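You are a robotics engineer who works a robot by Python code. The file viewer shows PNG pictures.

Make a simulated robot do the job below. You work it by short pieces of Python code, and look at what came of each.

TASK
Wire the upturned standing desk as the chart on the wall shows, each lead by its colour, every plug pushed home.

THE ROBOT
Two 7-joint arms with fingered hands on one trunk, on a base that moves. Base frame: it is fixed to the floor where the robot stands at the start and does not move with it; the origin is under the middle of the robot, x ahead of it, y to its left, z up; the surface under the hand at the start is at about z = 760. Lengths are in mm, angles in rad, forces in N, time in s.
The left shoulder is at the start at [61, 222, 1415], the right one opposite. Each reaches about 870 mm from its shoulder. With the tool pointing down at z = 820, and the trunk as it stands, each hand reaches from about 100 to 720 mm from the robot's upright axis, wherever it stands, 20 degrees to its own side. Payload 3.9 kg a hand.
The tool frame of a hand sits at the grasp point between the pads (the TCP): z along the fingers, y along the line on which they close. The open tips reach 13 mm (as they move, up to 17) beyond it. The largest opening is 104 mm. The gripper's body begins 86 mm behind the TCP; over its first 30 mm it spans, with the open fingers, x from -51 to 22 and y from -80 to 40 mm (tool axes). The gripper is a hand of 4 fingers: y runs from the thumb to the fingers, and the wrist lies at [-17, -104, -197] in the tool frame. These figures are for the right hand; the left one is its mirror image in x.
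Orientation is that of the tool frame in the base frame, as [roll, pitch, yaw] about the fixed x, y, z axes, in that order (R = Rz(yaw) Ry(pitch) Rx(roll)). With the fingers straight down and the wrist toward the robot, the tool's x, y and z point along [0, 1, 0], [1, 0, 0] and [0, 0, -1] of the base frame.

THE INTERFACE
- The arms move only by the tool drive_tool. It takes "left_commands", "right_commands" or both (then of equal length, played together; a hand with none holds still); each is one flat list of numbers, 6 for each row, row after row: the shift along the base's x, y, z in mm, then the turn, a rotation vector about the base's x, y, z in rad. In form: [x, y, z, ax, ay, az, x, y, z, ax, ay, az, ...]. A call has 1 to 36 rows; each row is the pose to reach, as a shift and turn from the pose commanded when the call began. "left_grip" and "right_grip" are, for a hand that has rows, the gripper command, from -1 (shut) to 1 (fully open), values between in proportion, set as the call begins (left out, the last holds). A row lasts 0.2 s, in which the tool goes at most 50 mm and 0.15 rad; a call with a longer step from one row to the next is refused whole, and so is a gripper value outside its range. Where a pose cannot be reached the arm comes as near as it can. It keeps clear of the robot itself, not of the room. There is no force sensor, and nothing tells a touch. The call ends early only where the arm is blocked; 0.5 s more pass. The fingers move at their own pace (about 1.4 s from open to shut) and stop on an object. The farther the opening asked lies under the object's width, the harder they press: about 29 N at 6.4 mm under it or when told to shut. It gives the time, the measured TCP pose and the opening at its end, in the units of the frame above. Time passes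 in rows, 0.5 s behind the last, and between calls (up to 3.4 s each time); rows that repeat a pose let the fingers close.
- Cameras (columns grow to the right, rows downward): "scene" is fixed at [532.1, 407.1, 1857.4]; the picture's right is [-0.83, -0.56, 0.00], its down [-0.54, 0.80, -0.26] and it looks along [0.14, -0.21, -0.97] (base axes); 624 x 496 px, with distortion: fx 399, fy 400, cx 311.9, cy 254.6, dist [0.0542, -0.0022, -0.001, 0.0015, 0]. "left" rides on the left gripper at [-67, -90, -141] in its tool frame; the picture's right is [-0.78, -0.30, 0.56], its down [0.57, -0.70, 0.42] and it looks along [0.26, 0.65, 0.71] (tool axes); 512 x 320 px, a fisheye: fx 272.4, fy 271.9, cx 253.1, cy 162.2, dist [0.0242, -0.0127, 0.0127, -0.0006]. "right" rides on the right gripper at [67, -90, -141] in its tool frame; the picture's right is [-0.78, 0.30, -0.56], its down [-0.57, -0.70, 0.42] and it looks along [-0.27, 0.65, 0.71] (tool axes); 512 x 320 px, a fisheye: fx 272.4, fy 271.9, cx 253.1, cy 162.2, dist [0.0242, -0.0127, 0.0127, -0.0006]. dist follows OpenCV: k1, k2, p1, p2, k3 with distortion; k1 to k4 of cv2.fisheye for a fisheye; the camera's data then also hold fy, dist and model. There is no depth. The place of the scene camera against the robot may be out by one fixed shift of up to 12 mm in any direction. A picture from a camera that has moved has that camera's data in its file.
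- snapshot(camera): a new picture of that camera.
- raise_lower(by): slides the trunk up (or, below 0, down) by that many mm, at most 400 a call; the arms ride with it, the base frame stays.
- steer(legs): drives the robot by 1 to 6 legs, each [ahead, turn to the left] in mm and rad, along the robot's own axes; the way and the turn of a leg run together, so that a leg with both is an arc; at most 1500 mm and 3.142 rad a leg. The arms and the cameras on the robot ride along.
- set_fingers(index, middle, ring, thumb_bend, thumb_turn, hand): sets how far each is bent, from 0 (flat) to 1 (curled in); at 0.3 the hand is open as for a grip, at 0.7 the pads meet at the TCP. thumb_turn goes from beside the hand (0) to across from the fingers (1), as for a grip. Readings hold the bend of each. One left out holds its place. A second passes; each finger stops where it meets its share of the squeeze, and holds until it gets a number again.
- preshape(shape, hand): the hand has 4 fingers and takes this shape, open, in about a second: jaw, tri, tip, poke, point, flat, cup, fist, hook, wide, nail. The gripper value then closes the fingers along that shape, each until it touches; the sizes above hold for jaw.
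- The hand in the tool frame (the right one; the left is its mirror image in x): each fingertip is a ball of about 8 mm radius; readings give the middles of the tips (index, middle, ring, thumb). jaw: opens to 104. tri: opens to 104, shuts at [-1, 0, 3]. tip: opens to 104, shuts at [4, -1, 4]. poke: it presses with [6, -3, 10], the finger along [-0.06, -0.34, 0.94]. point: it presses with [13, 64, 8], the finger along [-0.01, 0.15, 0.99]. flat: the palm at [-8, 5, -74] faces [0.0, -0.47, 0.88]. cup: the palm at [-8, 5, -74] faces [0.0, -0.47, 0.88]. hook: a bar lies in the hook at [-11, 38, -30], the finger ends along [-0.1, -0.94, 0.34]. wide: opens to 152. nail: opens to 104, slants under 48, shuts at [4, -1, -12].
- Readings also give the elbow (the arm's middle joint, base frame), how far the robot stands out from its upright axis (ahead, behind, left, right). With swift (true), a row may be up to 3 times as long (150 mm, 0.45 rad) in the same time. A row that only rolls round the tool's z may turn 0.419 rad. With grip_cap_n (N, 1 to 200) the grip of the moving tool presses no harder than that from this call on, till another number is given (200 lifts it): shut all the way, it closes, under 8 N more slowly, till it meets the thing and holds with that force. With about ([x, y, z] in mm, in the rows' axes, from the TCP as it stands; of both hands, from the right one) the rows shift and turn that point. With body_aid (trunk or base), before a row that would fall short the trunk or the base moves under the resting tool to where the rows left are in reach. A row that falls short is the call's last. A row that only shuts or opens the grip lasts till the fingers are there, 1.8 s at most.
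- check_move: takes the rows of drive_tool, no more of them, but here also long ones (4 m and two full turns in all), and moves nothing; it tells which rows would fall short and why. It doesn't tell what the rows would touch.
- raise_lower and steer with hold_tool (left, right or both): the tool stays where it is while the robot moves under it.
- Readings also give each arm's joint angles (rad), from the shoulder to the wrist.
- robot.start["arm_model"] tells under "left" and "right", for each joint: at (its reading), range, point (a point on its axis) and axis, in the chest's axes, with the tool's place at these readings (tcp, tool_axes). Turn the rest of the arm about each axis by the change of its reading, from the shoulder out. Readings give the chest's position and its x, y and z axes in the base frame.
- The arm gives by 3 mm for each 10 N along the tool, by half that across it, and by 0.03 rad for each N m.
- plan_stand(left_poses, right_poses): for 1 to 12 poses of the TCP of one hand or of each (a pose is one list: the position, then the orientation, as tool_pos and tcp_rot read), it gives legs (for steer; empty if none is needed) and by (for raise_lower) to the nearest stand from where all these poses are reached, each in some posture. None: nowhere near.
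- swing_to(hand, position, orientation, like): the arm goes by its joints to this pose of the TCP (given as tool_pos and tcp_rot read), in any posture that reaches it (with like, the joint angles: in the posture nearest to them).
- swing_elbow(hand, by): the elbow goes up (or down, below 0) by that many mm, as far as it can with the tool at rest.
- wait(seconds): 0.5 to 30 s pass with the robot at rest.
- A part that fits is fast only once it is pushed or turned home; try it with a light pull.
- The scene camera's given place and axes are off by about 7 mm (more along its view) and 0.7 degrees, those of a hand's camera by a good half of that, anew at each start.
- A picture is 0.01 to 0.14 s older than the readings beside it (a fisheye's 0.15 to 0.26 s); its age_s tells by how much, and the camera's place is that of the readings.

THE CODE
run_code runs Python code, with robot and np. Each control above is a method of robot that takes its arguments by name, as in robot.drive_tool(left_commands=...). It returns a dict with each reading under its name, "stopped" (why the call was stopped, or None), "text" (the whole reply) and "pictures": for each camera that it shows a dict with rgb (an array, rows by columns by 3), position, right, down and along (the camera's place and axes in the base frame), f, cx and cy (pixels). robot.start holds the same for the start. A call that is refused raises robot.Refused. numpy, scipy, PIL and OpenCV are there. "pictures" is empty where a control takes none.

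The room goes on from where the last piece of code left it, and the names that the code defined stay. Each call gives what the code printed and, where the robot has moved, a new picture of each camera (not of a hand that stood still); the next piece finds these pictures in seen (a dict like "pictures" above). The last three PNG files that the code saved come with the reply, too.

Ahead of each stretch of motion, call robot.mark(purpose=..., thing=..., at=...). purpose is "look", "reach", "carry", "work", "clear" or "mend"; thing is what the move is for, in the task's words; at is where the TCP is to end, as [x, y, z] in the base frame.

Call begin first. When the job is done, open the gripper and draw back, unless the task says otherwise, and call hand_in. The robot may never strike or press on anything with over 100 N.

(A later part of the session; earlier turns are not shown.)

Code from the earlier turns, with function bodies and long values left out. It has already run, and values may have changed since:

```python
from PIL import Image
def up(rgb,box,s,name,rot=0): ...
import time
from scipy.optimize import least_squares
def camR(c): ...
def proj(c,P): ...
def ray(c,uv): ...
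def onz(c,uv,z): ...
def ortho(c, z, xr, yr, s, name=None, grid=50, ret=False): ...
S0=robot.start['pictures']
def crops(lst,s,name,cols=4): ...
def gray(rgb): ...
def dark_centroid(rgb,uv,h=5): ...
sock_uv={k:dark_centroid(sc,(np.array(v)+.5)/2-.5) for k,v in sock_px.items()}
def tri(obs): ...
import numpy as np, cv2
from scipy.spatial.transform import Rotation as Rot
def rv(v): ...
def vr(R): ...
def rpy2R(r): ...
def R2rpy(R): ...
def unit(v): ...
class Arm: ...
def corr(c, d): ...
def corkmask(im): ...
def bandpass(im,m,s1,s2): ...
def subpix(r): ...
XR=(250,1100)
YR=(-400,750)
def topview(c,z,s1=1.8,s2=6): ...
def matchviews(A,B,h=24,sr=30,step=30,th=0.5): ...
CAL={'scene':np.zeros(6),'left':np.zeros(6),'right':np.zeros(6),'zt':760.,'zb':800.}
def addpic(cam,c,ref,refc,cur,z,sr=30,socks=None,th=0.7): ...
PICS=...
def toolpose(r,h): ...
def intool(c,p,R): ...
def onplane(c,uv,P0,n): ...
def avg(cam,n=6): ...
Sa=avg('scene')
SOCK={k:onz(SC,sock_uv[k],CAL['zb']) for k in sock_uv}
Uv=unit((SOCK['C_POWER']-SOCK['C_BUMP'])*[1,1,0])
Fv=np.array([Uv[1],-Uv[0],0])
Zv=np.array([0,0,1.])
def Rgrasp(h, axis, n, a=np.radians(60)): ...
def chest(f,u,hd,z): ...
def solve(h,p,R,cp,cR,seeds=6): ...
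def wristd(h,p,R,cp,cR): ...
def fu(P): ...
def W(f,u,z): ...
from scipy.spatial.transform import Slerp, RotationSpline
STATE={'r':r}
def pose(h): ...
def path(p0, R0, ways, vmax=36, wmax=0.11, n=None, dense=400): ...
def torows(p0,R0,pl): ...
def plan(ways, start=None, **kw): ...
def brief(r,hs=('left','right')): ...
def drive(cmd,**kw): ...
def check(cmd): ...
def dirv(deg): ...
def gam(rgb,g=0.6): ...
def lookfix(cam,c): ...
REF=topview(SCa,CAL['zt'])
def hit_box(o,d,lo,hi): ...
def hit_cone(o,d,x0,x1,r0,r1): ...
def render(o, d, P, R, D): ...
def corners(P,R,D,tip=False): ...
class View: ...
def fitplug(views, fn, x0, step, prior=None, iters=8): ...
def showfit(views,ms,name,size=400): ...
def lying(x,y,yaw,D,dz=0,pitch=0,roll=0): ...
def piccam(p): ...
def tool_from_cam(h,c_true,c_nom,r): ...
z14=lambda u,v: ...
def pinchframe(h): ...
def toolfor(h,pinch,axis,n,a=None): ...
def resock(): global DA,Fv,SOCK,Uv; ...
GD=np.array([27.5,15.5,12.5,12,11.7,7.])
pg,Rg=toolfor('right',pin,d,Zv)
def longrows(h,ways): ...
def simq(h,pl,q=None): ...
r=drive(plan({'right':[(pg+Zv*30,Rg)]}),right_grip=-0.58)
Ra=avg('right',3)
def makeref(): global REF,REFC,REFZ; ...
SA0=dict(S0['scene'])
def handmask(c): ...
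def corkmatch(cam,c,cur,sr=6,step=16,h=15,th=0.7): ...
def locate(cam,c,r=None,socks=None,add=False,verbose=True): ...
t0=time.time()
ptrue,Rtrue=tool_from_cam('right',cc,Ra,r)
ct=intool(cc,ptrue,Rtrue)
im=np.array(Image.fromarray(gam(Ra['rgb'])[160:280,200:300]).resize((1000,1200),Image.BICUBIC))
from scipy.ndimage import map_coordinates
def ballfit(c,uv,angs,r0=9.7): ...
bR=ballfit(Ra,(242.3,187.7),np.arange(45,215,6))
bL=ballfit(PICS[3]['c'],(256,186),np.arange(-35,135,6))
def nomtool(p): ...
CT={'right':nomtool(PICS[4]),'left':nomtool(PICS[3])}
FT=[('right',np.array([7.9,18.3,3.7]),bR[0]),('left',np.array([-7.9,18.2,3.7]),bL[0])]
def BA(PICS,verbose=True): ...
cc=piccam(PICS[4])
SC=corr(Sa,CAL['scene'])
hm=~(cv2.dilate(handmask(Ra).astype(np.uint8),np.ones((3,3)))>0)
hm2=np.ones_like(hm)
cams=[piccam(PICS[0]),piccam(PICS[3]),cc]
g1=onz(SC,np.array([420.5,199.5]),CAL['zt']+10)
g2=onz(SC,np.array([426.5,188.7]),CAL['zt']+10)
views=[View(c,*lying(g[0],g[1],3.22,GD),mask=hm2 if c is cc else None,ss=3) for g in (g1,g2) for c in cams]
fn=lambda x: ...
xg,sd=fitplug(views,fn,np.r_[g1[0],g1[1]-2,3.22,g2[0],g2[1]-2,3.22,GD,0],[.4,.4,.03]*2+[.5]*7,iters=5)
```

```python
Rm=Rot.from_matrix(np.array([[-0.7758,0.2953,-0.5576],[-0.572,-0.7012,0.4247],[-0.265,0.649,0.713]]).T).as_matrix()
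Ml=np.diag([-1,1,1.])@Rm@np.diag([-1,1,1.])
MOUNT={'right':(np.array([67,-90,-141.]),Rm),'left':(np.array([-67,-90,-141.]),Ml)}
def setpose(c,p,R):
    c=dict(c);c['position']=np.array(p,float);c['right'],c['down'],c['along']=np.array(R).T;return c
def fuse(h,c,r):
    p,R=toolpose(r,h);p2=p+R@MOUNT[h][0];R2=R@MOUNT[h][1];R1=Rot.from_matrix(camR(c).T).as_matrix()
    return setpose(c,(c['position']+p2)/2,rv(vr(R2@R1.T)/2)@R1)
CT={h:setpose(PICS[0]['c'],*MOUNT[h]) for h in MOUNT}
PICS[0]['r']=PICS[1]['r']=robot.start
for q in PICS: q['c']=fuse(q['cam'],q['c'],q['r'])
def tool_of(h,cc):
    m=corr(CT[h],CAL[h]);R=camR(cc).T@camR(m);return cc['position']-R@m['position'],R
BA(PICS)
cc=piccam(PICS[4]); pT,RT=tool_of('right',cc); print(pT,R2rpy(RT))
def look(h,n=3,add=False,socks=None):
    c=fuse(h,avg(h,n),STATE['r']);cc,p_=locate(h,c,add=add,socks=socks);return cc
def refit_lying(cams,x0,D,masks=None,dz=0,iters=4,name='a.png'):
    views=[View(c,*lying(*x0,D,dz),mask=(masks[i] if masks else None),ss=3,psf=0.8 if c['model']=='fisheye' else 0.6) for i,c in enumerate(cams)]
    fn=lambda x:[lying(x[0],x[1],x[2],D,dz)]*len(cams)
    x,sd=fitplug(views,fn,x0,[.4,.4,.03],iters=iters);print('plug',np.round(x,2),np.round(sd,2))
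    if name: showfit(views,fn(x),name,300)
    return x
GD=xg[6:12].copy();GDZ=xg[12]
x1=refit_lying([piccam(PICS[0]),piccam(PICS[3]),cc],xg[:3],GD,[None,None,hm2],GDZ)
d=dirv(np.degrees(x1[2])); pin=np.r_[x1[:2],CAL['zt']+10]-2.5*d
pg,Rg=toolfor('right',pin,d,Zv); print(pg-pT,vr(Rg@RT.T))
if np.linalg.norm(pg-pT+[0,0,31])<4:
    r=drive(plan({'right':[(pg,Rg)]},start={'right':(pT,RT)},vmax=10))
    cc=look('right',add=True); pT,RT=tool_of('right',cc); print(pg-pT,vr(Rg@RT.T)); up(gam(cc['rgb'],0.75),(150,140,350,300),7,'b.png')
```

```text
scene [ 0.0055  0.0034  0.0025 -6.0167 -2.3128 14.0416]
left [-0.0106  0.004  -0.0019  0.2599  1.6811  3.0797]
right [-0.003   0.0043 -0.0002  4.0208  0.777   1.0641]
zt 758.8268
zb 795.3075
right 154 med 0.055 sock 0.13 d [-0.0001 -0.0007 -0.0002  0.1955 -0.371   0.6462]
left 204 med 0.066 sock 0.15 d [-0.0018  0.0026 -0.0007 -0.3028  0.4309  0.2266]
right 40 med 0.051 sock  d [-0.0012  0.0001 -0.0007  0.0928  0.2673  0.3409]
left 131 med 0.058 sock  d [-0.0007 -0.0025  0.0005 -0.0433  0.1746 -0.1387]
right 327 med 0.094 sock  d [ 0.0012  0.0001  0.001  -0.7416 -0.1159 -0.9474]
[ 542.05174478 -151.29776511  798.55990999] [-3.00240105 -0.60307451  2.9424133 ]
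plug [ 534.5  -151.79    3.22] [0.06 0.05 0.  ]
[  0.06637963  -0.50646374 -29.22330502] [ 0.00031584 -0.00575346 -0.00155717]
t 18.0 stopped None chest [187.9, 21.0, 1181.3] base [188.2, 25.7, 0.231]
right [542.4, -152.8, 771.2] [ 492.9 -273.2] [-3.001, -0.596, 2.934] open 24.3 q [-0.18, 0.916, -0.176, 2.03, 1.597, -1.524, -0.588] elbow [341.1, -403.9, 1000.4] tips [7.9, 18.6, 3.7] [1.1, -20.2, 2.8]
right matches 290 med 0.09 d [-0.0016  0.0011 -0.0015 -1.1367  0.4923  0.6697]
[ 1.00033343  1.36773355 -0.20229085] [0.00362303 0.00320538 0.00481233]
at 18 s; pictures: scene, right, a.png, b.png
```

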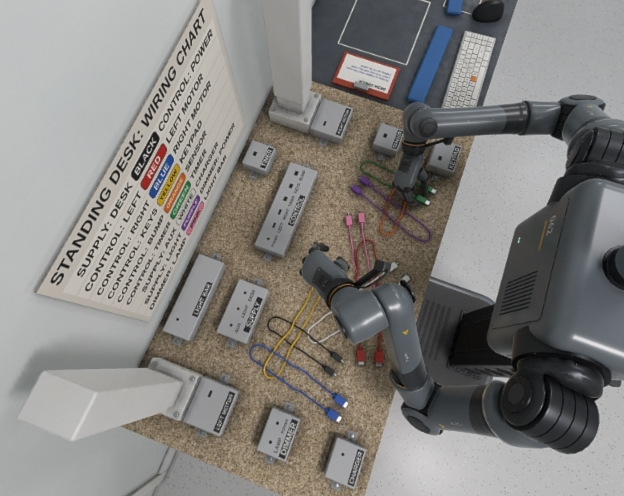

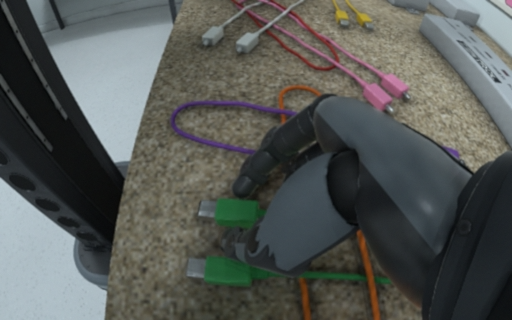

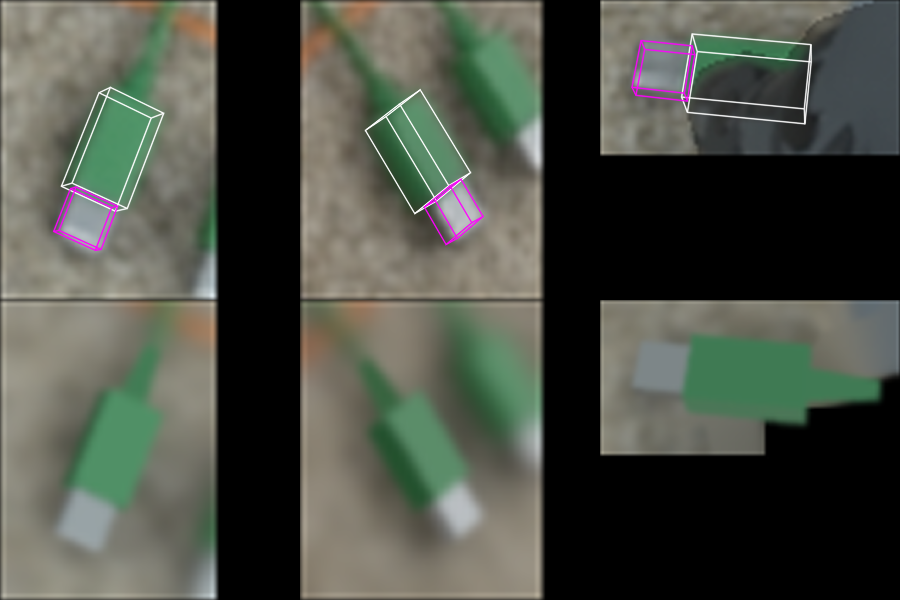

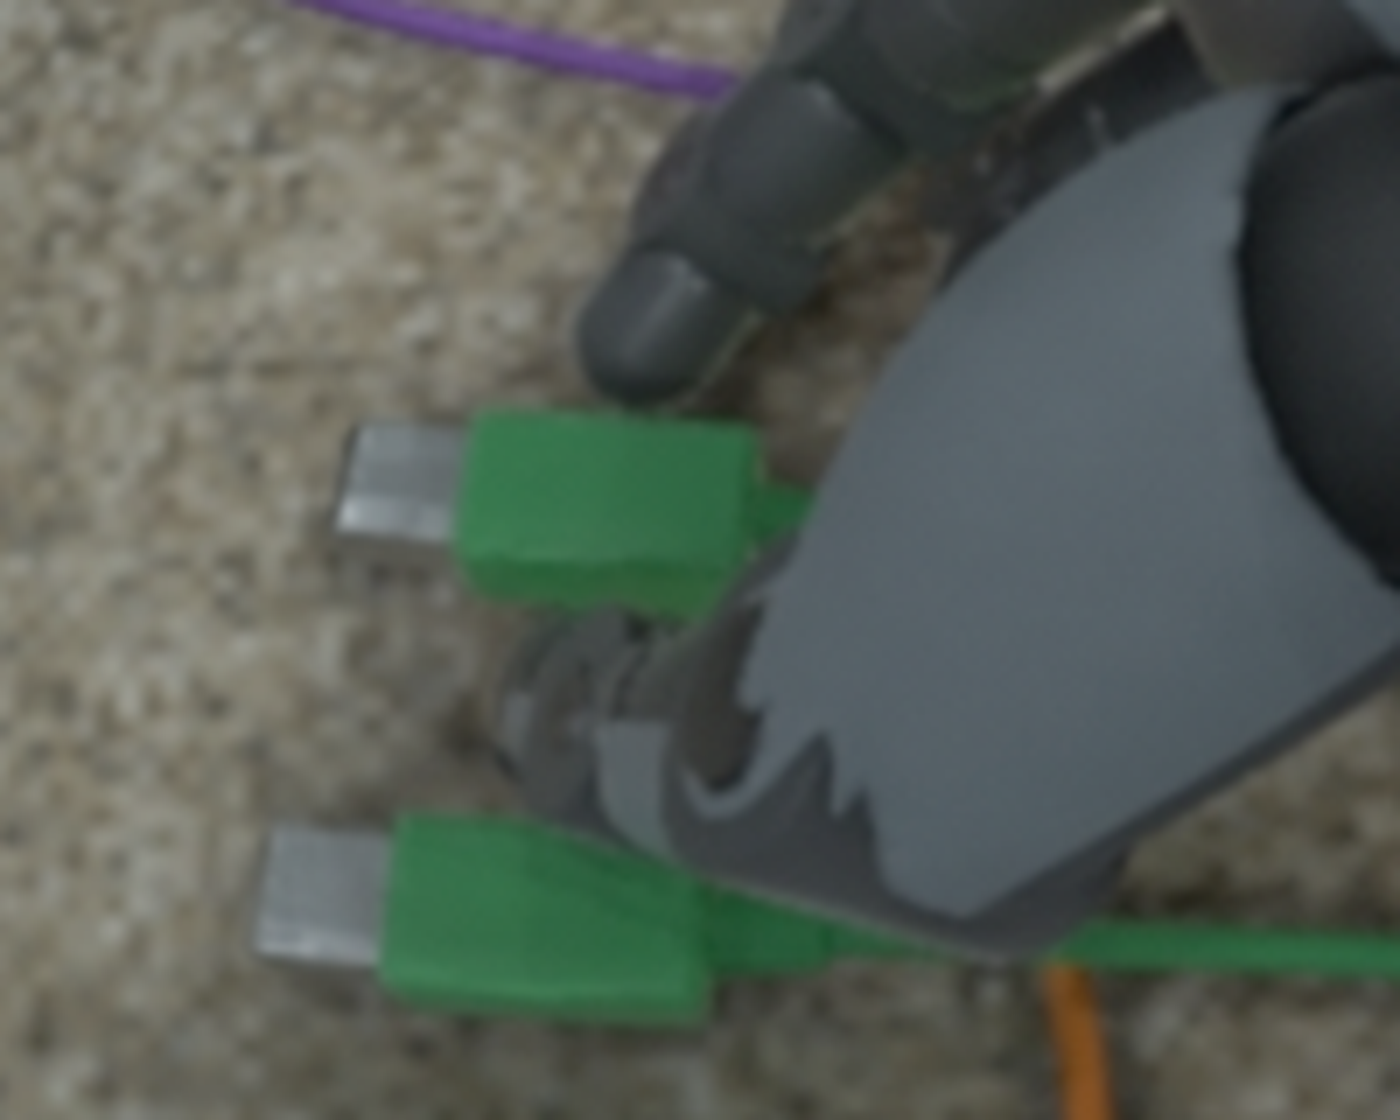

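```python
CPRE=cc
robot.mark(purpose='carry',thing='green lead, first plug',at=[float(v) for v in pg+Zv*30])
rows=[[0,0,0,0,0,0],[0,0,0,0,0,0]]+[[0,0,z,0,0,0] for z in (3,10,20,30)]
r=drive({'right_commands':[float(v) for q in rows for v in q]},right_grip=-1)
cc=look('right'); pT,RT=tool_of('right',cc); print(pT); up(gam(cc['rgb'],0.75),(150,140,350,300),7,'b.png'); print(r['right_bend'])
```

```text
t 19.9 stopped None chest [188.1, 20.8, 1181.2] base [188.2, 25.7, 0.231]
right [540.8, -152.8, 800.8] [ 491.3 -272.8] [-3.002, -0.595, 2.935] open 16.6 q [-0.197, 0.949, -0.113, 2.1, 1.648, -1.553, -0.534] elbow [339.9, -411.3, 1007.7] tips [8.1, 11.9, 2.2] [1.6, -14.2, 1.8]
right matches 328 med 0.08 d [-0.001   0.     -0.0006  0.4274  1.5314  0.842 ]
[ 541.30103779 -153.42003249  799.34771849]
[0.68, 1.0, 1.0, 0.64, 1.0]
at 20 s; pictures: scene, right, b.png
```

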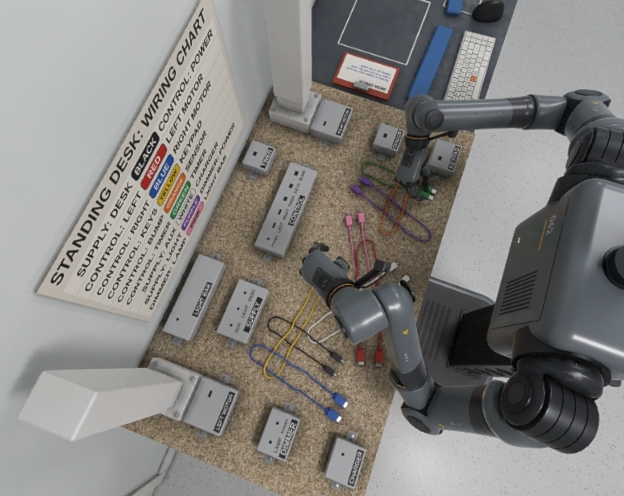

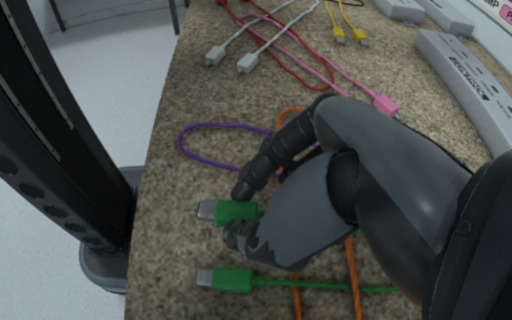

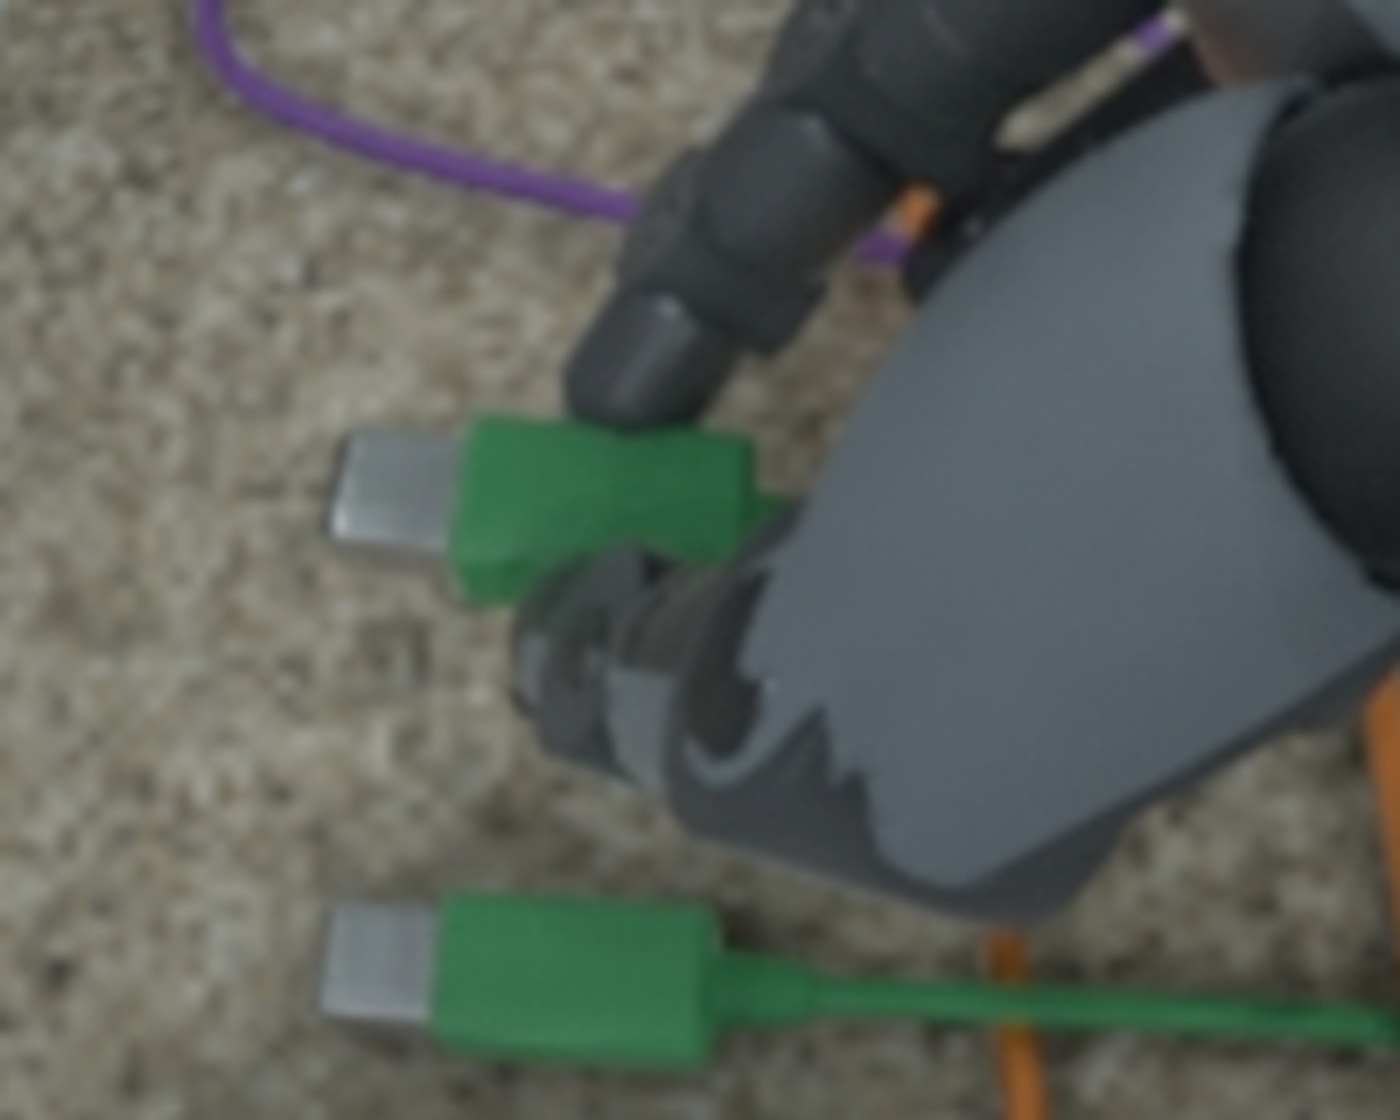

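```python
CLIFT=cc
lib4=r'''
def hit_poly(o,d,N,hw,c):
    oo=N@(o-c);dd=d@N.T
    with np.errstate(divide='ignore',invalid='ignore'):
        inv=1/dd;m=-oo*inv;w=hw*np.abs(inv)
    tn=m-w;k=tn.argmax(1);a=tn.max(1);b=(m+w).min(1)
    return np.where((a<b)&(a>0),a,np.inf),k
q2=np.sqrt(.5)
NB=np.array([[1,0,0],[0,1,0],[0,0,1],[0,q2,q2],[0,q2,-q2]],np.float32)
NL=11
def render(o,d,P,R,D):
    o=(R.T@(o-P)).astype(np.float32);d=(d@R).astype(np.float32);L,Wd,H,TL,TW,TH,cb=D
    dg=(Wd/2+H/2-cb)*q2
    t0,k0=hit_poly(o,d,NB,np.array([L/2,Wd/2,H/2,dg,dg],np.float32),np.zeros(3,np.float32))
    if TH>0:
        dg=(TW/2+TH/2-0.5)*q2
        t1,k1=hit_poly(o,d,NB,np.array([TL/2+.05,TW/2,TH/2,dg,dg],np.float32),np.array([L/2+TL/2-.05,0,0],np.float32))
    else:t1,k1=hit_cone(o.astype(float),d.astype(float),L/2-.1,L/2+TL,TW/2,TW/2)
    t2,k2=hit_cone(o.astype(float),d.astype(float),-L/2-12,-L/2+.1,2.7,3.7)
    T=np.stack([t0,t1,t2]);j=T.argmin(0);lab=np.choose(j,[1+k0,6+k1,11+0*k2])
    return np.where(np.isfinite(T.min(0)),lab,0).astype(np.uint8)
def corners(P,R,D,tip=False):
    L,Wd,H,TL,TW,TH=D[:6];TH=TH if TH>0 else TW
    g=np.array([[a,b,c] for a in (-1,1) for b in (-1,1) for c in (-1,1)],float)
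    q=g*[TL/2,TW/2,TH/2]+[L/2+TL/2,0,0] if tip else g*[L/2,Wd/2,H/2]
    return P+q@R.T
def _layers(s,P,R,D):
    lab=render(s.c['position'],s.d,P,R,D).reshape(s.h*s.ss,s.w*s.ss)
    return np.stack([cv2.GaussianBlur(cv2.resize((lab==k).astype(np.float32),(s.w,s.h),interpolation=cv2.INTER_AREA),(0,0),s.psf) for k in range(1,NL+1)],-1)
def _update(s,P,R,D,band=3):
    A=s.layers(P,R,D);al=A.sum(-1)
    out=((al<0.04)&s.mask).astype(np.float32)
    G=lambda a,sg:cv2.GaussianBlur(a,(0,0),sg)
    bg=G(s.im*out[...,None],1.3);wt=G(out,1.3)[...,None]
    bg2=G(s.im*out[...,None],5)/(G(out,5)[...,None]+1e-6)
    s.bg=(bg+0.003*bg2)/(wt+0.003)
    s.sel=(cv2.dilate((A[...,:10].sum(-1)+0.6*A[...,10]>0.5).astype(np.uint8),np.ones((2*band+1,)*2))>0)&s.mask
    y=(s.im-(1-al)[...,None]*s.bg)[s.sel];X=A[s.sel]
    body=np.average(s.im[s.sel],axis=0,weights=X[:,:5].sum(1)**6+1e-9);tip=np.average(s.im[s.sel],axis=0,weights=X[:,5:10].sum(1)**6+1e-9)
    pri=np.array([body]*5+[tip]*5+[body]);lam=2.5
    s.col=np.linalg.solve(X.T@X+lam*np.eye(NL),X.T@y+lam*pri)
    e=y-X@s.col;C=e.T@e/len(e)+np.eye(3)*6;s.Wh=np.linalg.cholesky(np.linalg.inv(C));s.rms=np.sqrt((e**2).mean())
View.layers=_layers;View.update=_update
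def polymask(polys,shape=(320,512)):
    m=np.ones(shape,np.uint8)
    for p in polys: cv2.fillPoly(m,[np.round(np.array(p)).astype(np.int32)],0)
    return m>0
'''
open('lib4.py','w').write(lib4);exec(lib4)
z7=lambda L:(np.array(L)+.5)/7-.5+[150,140]
mpre=polymask([z7([(480,760),(485,670),(530,600),(630,585),(690,600),(770,520),(830,420),(1200,420),(1200,980),(960,980),(690,900),(520,830)])])
THUMB={'right':polymask([z7([(500,720),(498,610),(550,548),(640,525),(690,545),(735,525),(775,495),(815,440),(1200,420),(1200,940),(960,940),(670,840),(530,770)]),
                         z7([(550,350),(565,420),(620,445),(690,432),(750,380),(700,280),(600,280)])])}
cams=[piccam(PICS[0]),piccam(PICS[3]),CPRE,piccam(PICS[0]),piccam(PICS[3]),CLIFT,piccam(PICS[4])]
D0=np.r_[27,16,13.5,12,11.7,7,1.5]
x0=np.r_[x1,xg[3:6],D0]
fn=lambda x:[lying(x[0],x[1],x[2],x[6:13])]*3+[lying(x[3],x[4],x[5],x[6:13])]*4
views=[View(c,*m,mask=mk,ss=3,pad=7) for c,m,mk in zip(cams,fn(x0),[None,None,mpre,None,None,None,None])]
t0=time.time();xg,sd=fitplug(views,fn,x0,[.4,.4,.03]*2+[.5]*7,iters=4)
print(np.round(xg,2),np.round(sd,2),time.time()-t0); showfit(views,fn(xg),'a.png',250)
```

```text
[ 534.36 -151.75    3.22  537.05 -190.53    3.25   26.3    16.13   14.57   12.26   11.39    6.32    2.51] [0.05 0.04 0.   0.04 0.03 0.   0.07 0.07 0.11 0.1  0.1  0.26 0.09] 20.132553577423096
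at 20 s; pictures: a.png
```

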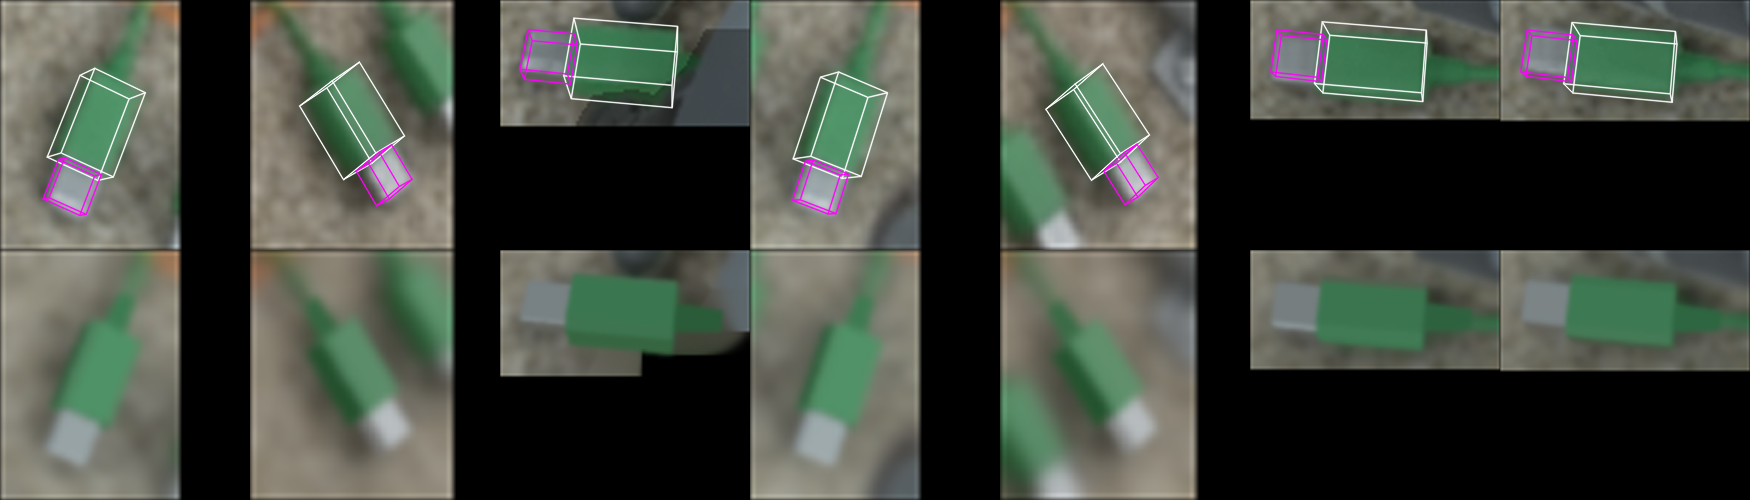

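```python
DIM={'rj':xg[6:13].copy()}
def Rplug(axis,n): return np.array([axis,np.cross(n,axis),n]).T
def inhand(h,cc,T0,D,extra=(),sig=(1.5,0.6,1.0,0.05,0.15,0.05),name='a.png',mask=None,iters=5,pad=8):
    # T0: plug pose in the tool frame; extra: (camera, mask) views of the same moment
    pT,RT=tool_of(h,cc);P0=pT+RT@T0[0];R0=RT@T0[1];sig=np.array(sig)
    f1=lambda x:(P0+R0@x[:3],R0@rv(x[3:6]),D)
    views=[View(cc,P0,R0,D,mask=THUMB[h] if mask is None else mask,ss=3,pad=pad)]+[View(c,P0,R0,D,mask=m,ss=4,pad=6,psf=0.8 if c['model']=='fisheye' else 0.6) for c,m in extra]
    fn=lambda x:[f1(x)]*len(views)
    x,sd=fitplug(views,fn,np.zeros(6),[.3,.3,.3,.03,.02,.02],prior=lambda x:x/sig,iters=iters)
    print('in hand change',np.round(x,3),'sd',np.round(sd,3),'rms',[round(float(v.rms),1) for v in views])
    if name: showfit(views,fn(x),name,450)
    P,R,_=f1(x);return (RT.T@(P-pT),RT.T@R),(P,R)
pT,RT=tool_of('right',CPRE);P,R,_=lying(*xg[:3],DIM['rj']);T0=(RT.T@(P-pT),RT.T@R);print(T0)
T1,PW=inhand('right',CLIFT,T0,DIM['rj']);print(T1)
def tool_at(T,P,R): Rt=R@T[1].T;return P-Rt@T[0],Rt
def sockpose(k,D,gap,n=None):
    # gap: height of the tip's end over the box top
    return SOCK[k]+Zv*(gap+D[3]+D[0]/2),Rplug(-Zv,-Fv if n is None else n)
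pT,RT=tool_of('right',CLIFT)
ph,Rh=tool_at(T1,*sockpose('C_TIMER',DIM['rj'],10))
sl=lambda A,B,t:Slerp([0,1],Rot.from_matrix([A,B]))(t).as_matrix()
ways=[(pT+[25,10,55],sl(RT,Rh,0.12)),(pT*0.45+ph*0.55+Zv*70,sl(RT,Rh,0.62)),(ph+[-15,-10,35],Rh),(ph,Rh)]
cmd=plan({'right':ways},start={'right':(pT,RT)},vmax=30,wmax=0.1);print(len(cmd['right_commands'])//6,ph);c=check(cmd)
print('camera z',(ph+Rh@MOUNT['right'][0]))
```

```text
(array([3.80637377, 0.94908161, 6.6350824 ]), array([[ 0.79468207, -0.23576259,  0.55937144],
       [-0.20627024, -0.97154206, -0.11644143],
       [ 0.57090542, -0.02284777, -0.82069786]]))
in hand change [ 0.349  0.278 -0.645  0.01   0.021 -0.011] sd [0.082 0.163 0.307 0.019 0.01  0.006] rms [7.5]
(array([3.6575195 , 0.68188388, 7.35771679]), array([[ 0.78526607, -0.22168718,  0.57811071],
       [-0.19337244, -0.97480969, -0.1111448 ],
       [ 0.5881873 , -0.02451244, -0.80835317]]))
19 [849.87215605  72.37962512 837.78750283]
every row is in reach
right fingertips at the last pose, as now bent (base frame): [[846.0, 87.0, 833.0], [812.0, 59.0, 881.0], [818.0, 53.0, 899.0], [853.0, 60.0, 834.0]]
camera z [709.01101658 -39.25040239 850.70556555]
at 21 s; pictures: scene, a.png
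```

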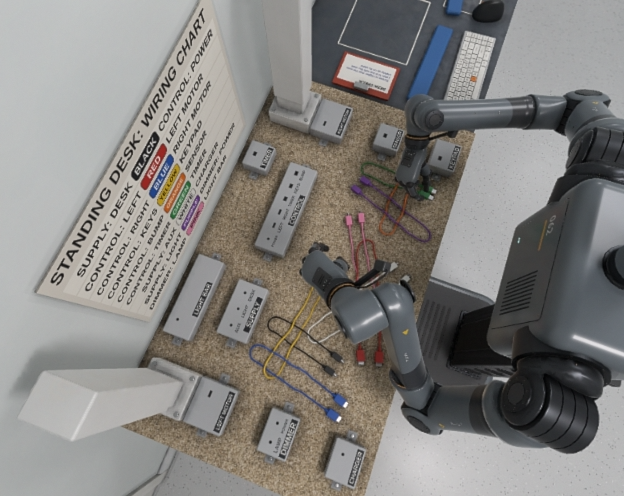

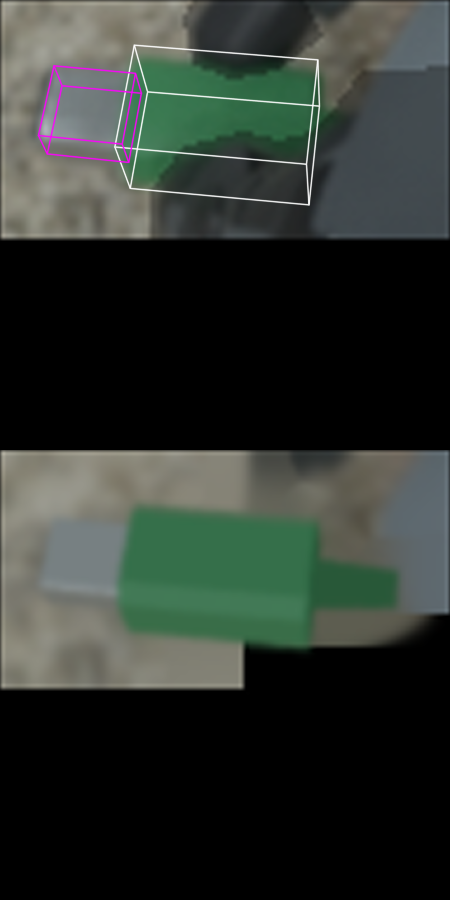

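```python
robot.mark(purpose='carry',thing='green lead to CONTROL: TIMER',at=[float(v) for v in ph])
r=drive(cmd)
cc=look('right',add=True); cl=look('left',add=True); cs=corr(avg('scene',4),CAL['scene'])
pT,RT=tool_of('right',cc); print(pT-ph,vr(RT@Rh.T))
up(gam(cc['rgb'],0.75),(150,140,350,300),7,'a.png')
def around(c,P,h,s,g=0.75):
    u,v=proj(c,P);M=np.array([[s,0,-(u-h)*s],[0,s,-(v-h)*s]],float)
    return cv2.warpAffine(gam(c['rgb'],g),M,(int(2*h*s),int(2*h*s)),flags=cv2.INTER_CUBIC)
Image.fromarray(np.hstack([around(cl,SOCK['C_TIMER']+Zv*20,40,10),around(cs,SOCK['C_TIMER']+Zv*20,25,16)])).save('b.png')
```

```text
t 24.9 stopped None chest [187.1, 22.3, 1181.3] base [188.2, 25.7, 0.231]
right [847.3, 73.5, 839.2] [ 841.6 -122.8] [2.828, 0.907, 3.017] open 16.6 q [0.272, 0.562, -0.564, 1.763, 0.723, -0.457, -1.108] elbow [441.8, -289.3, 945.4] tips [8.1, 11.9, 2.2] [2.6, -14.9, 2.1]
right matches 57 med 0.11 d [-0.0024  0.0016 -0.0021 -1.2624  0.1611  0.5793]
left matches 311 med 0.08 d [-0.0015  0.0032  0.     -0.8112 -0.3856  0.9755]
[-0.43371902  1.78378783  0.09354498] [-0.00383794 -0.00636249  0.00397584]
at 25 s; pictures: scene, right, a.png, b.png
```

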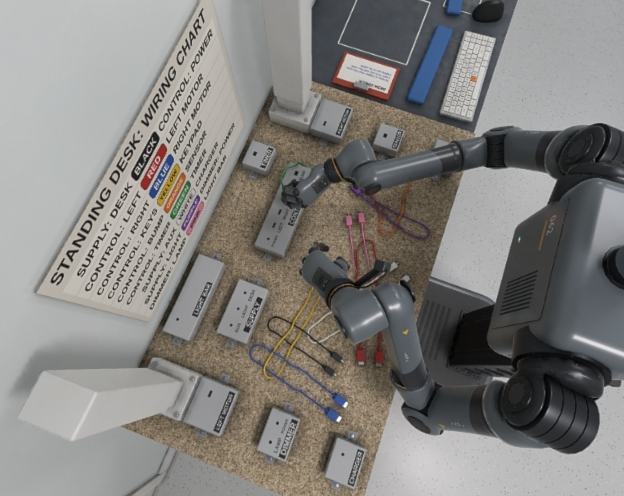

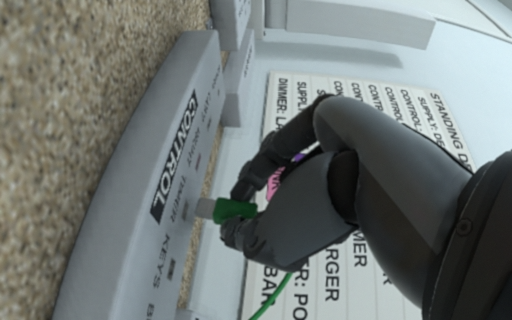

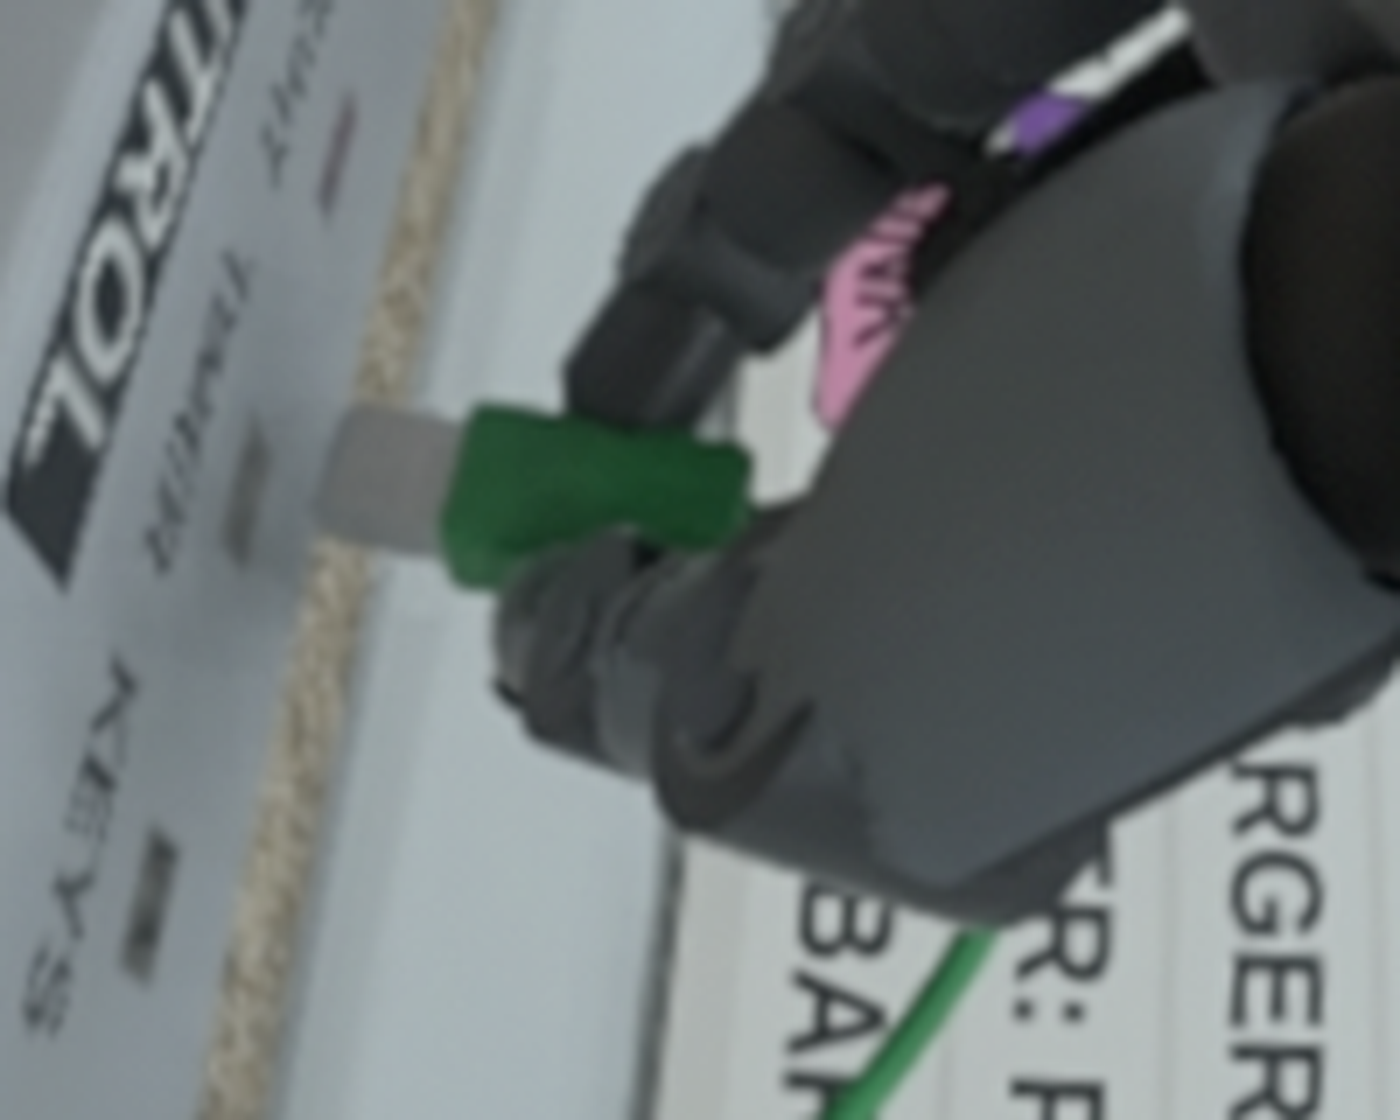

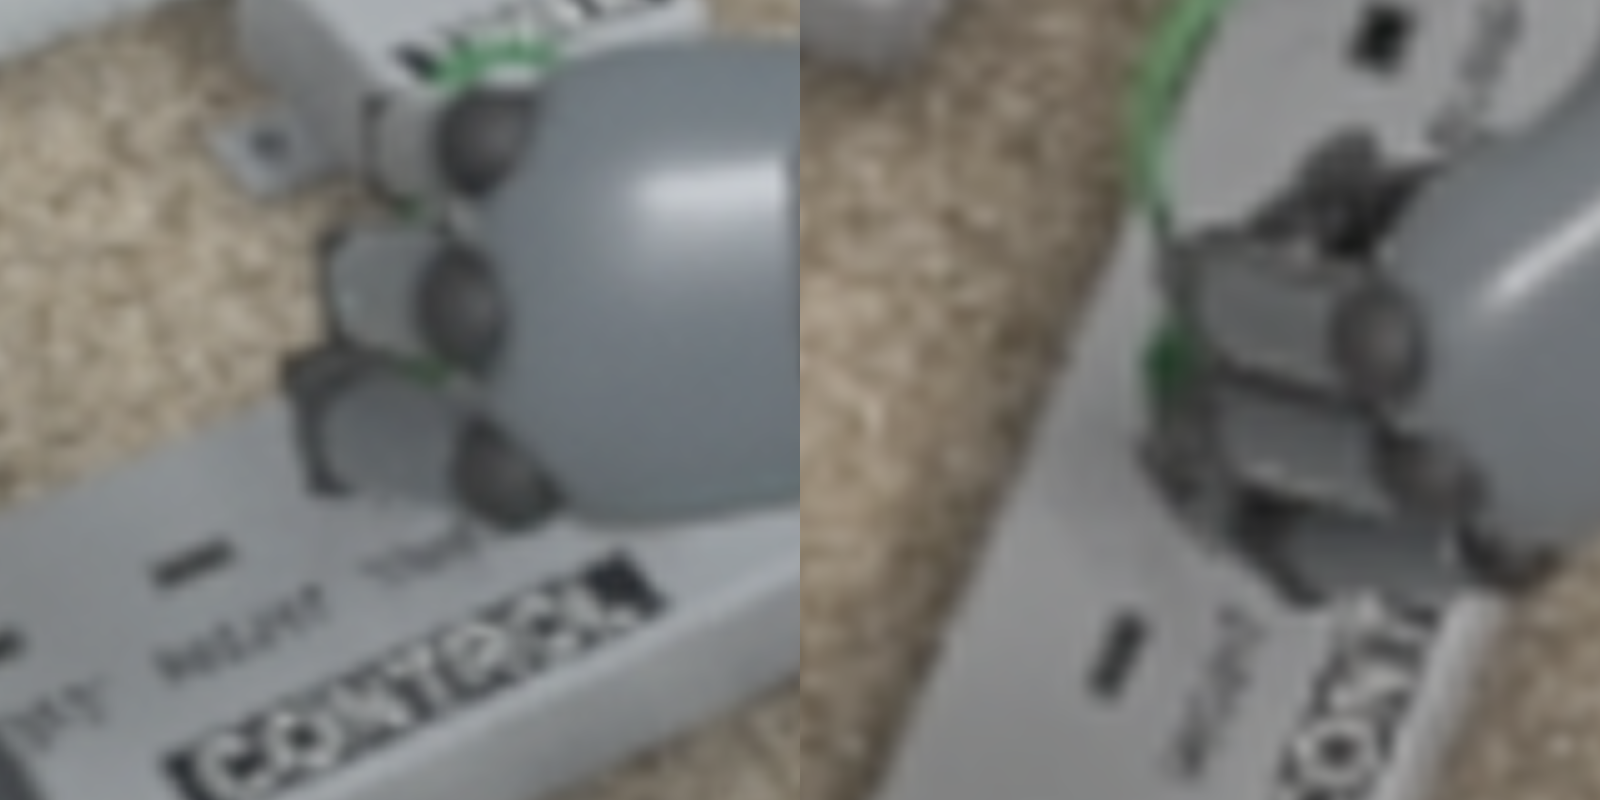

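```python
CH1=cc
KIND={k:'rj' for k in ('C_TIMER','C_KEYS','C_BUMP','TIMER','SENSOR','KEYPAD')};KIND.update({k:'flat' for k in ('C_LEFT','C_RIGHT','LMOTOR','RMOTOR')})
KIND.update({k:'round' for k in SOCK if k not in KIND})
SS={'rj':[12.5,8.5],'flat':[15,5],'round':[6,6]}
def sockfit(c,k,size=False,mask=None,psf=0.8,show=None,init=(0,0)):
    P=SOCK[k];a,b=SS[KIND[k]]
    q=proj(c,np.array([P+Uv*i*a/2+Fv*j*b/2 for i in (-1,1) for j in (-1,1)]))+init
    u0,v0=np.floor(q.min(0)).astype(int)-3;u1,v1=np.ceil(q.max(0)).astype(int)+4
    if u0<0 or v0<0 or u1>c['rgb'].shape[1] or v1>c['rgb'].shape[0]: return None
    g=gray(c['rgb'])[v0:v1,u0:u1];h,w=g.shape;ss=6
    m=np.ones((h,w),bool) if mask is None else mask[v0:v1,u0:u1]
    uu,vv=np.meshgrid(u0+(np.arange(w*ss)+.5)/ss-.5,v0+(np.arange(h*ss)+.5)/ss-.5)
    Q=onz(c,np.stack([uu,vv],-1),P[2])-P;U_=Q@Uv;F_=Q@Fv
    Jm=np.array([(proj(c,P+Uv)-proj(c,P)),(proj(c,P+Fv)-proj(c,P))]).T;Ji=np.linalg.inv(Jm);eu,ef=np.linalg.norm(Ji,axis=1)/ss
    yy,xx=np.mgrid[:h,:w]
    def model(x):
        du,df=Ji@x[:2];aa,bb=(x[2],x[3]) if size else (a,b)
        if KIND[k]=='round':
            rr=np.hypot(U_-du,F_-df)+1e-9;e=np.hypot(eu*(U_-du),ef*(F_-df))/rr+1e-9;A=np.clip((aa/2-rr)/e+.5,0,1)
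        else: A=np.clip((aa/2-abs(U_-du))/eu+.5,0,1)*np.clip((bb/2-abs(F_-df))/ef+.5,0,1)
        A=cv2.GaussianBlur(cv2.resize(A,(w,h),interpolation=cv2.INTER_AREA),(0,0),psf)
        X=np.stack([A,np.ones_like(A),xx,yy],-1);co=np.linalg.lstsq(X[m],g[m],rcond=None)[0];return X@co,co
    best=min(([i+init[0],j+init[1]] for i in (-1.5,0,1.5) for j in (-1.5,0,1.5)),key=lambda t:(lambda mm:((mm[0]-g)[m]**2).sum()+(1e9 if mm[1][0]>0 else 0))(model(np.r_[t,a,b])))
    o=least_squares(lambda x:(model(x+10*0)[0]-g)[m],np.r_[best,a,b] if size else np.array(best,float)+1e-2,diff_step=None,jac=lambda x:np.stack([((model(x+e*0.05)[0]-model(x-e*0.05)[0])/0.1)[m] for e in np.eye(len(x))],1),loss='soft_l1',f_scale=4)
    mm,co=model(o.x)
    if show is not None: show.append(cv2.resize(np.clip(np.hstack([g,mm]),0,255).astype(np.uint8),(400,200),interpolation=cv2.INTER_CUBIC))
    return dict(uv=proj(c,P)+o.x[:2],d=np.round(o.x,2),mm=np.round(Ji@o.x[:2],2),amp=round(co[0],1),rms=round(float(np.sqrt(((mm-g)[m]**2).mean())),1))
cL=piccam(PICS[3])
for k in ('C_RIGHT','C_TIMER','C_KEYS','C_BUMP','TIMER','RMOTOR','SENSOR'): print(k,sockfit(cL,k,size=True))
SC=corr(SA0,CAL['scene'])
for k in ('C_POWER','S_DESK','D_LAMP','LMOTOR','SENSOR'): print(k,sockfit(SC,k,size=True,psf=0.6))
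sh=[]
for k in ('C_POWER','C_LEFT','C_RIGHT','C_TIMER','C_KEYS'): print(k,sockfit(CH1,k,show=sh))
Image.fromarray(np.vstack(sh)).save('b.png')
T2,PW=inhand('right',CH1,T1,DIM['rj'])
def offs(PW,k,D):
    P,R=PW;tip=P+R[:,0]*(D[0]/2+D[3])-SOCK[k];return np.round(np.r_[tip@Fv,tip@Uv,tip[2]],2),np.round([R[:,0]@Fv,R[:,0]@Uv,R[:,2]@Uv],3)
print(offs(PW,'C_TIMER',DIM['rj']))
```

```text
C_RIGHT {'uv': array([280.23392805, 157.74615116]), 'd': array([ 0.02,  0.07, 15.31,  4.93]), 'mm': array([ 0.04, -0.15]), 'amp': np.float64(-111.0), 'rms': 6.2}
C_TIMER {'uv': array([300.16276059, 148.9345397 ]), 'd': array([-0.12,  0.07, 12.67,  8.53]), 'mm': array([ 0.28, -0.05]), 'amp': np.float64(-107.0), 'rms': 8.2}
C_KEYS {'uv': array([318.94569186, 140.64721113]), 'd': array([-0.26,  0.01, 12.59,  8.34]), 'mm': array([0.45, 0.23]), 'amp': np.float64(-119.4), 'rms': 6.8}
C_BUMP {'uv': array([336.42532954, 132.93874125]), 'd': array([-0.16,  0.11, 13.09,  8.43]), 'mm': array([ 0.46, -0.07]), 'amp': np.float64(-116.3), 'rms': 7.4}
TIMER {'uv': array([304.56584212,  94.88516086]), 'd': array([ 0.05, -0.02, 12.98,  8.04]), 'mm': array([-0.14, -0.01]), 'amp': np.float64(-117.5), 'rms': 1.8}
RMOTOR {'uv': array([403.28374179, 111.06573297]), 'd': array([-0.03,  0.04, 14.8 ,  4.44]), 'mm': array([ 0.18, -0.07]), 'amp': np.float64(-145.0), 'rms': 2.0}
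SENSOR {'uv': array([470.15962529, 160.48208402]), 'd': array([ 0.02,  0.  , 12.13,  9.28]), 'mm': array([-0.05, -0.04]), 'amp': np.float64(-103.7), 'rms': 1.4}
C_POWER {'uv': array([267.82164064, 238.33127082]), 'd': array([ 0.02, -0.04,  5.8 ,  6.  ]), 'mm': array([-0.12, -0.01]), 'amp': np.float64(-156.7), 'rms': 5.8}
S_DESK {'uv': array([244.57611936, 292.3214486 ]), 'd': array([-0.02, -0.  ,  6.37,  6.  ]), 'mm': array([0.02, 0.06]), 'amp': np.float64(-138.2), 'rms': 8.5}
D_LAMP {'uv': array([269.96395221, 441.68869636]), 'd': array([ 0.01, -0.01,  6.25,  6.  ]), 'mm': array([-0.03, -0.02]), 'amp': np.float64(-154.5), 'rms': 5.2}
LMOTOR {'uv': array([209.62407177, 393.38500009]), 'd': array([ 0.02, -0.01, 15.35,  4.99]), 'mm': array([-0.04, -0.02]), 'amp': np.float64(-138.5), 'rms': 2.5}
SENSOR {'uv': array([384.7156816, 135.0756531]), 'd': array([ 0.02, -0.02, 12.16,  8.76]), 'mm': array([-0.07, -0.04]), 'amp': np.float64(-128.9), 'rms': 2.7}
C_POWER {'uv': array([218.14624575,  92.03742931]), 'd': array([-0.09, -0.22]), 'mm': array([-0.21, -0.44]), 'amp': np.float64(-48.9), 'rms': 2.7}
C_LEFT {'uv': array([208.74700484, 123.22439863]), 'd': array([-0.2 ,  0.48]), 'mm': array([-0.72, -0.13]), 'amp': np.float64(-43.2), 'rms': 5.0}
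C_RIGHT {'uv': array([197.72614098, 161.81818247]), 'd': array([-0.01,  0.11]), 'mm': array([-0.07,  0.04]), 'amp': np.float64(-49.9), 'rms': 4.8}
C_TIMER {'uv': array([184.75566641, 210.46614894]), 'd': array([-0.02,  0.03]), 'mm': array([-0.04, -0.03]), 'amp': np.float64(-33.0), 'rms': 5.1}
C_KEYS {'uv': array([171.03454242, 268.69883082]), 'd': array([ 0.41, -0.32]), 'mm': array([0.38, 0.62]), 'amp': np.float64(-59.0), 'rms': 5.0}
in hand change [ 0.285  0.439  0.734 -0.048  0.024 -0.093] sd [0.066 0.126 0.243 0.019 0.009 0.005] rms [5.8]
(array([-0.04,  3.62,  9.93]), array([ 0.027,  0.088, -0.051]))
at 25 s; pictures: b.png, a.png
```

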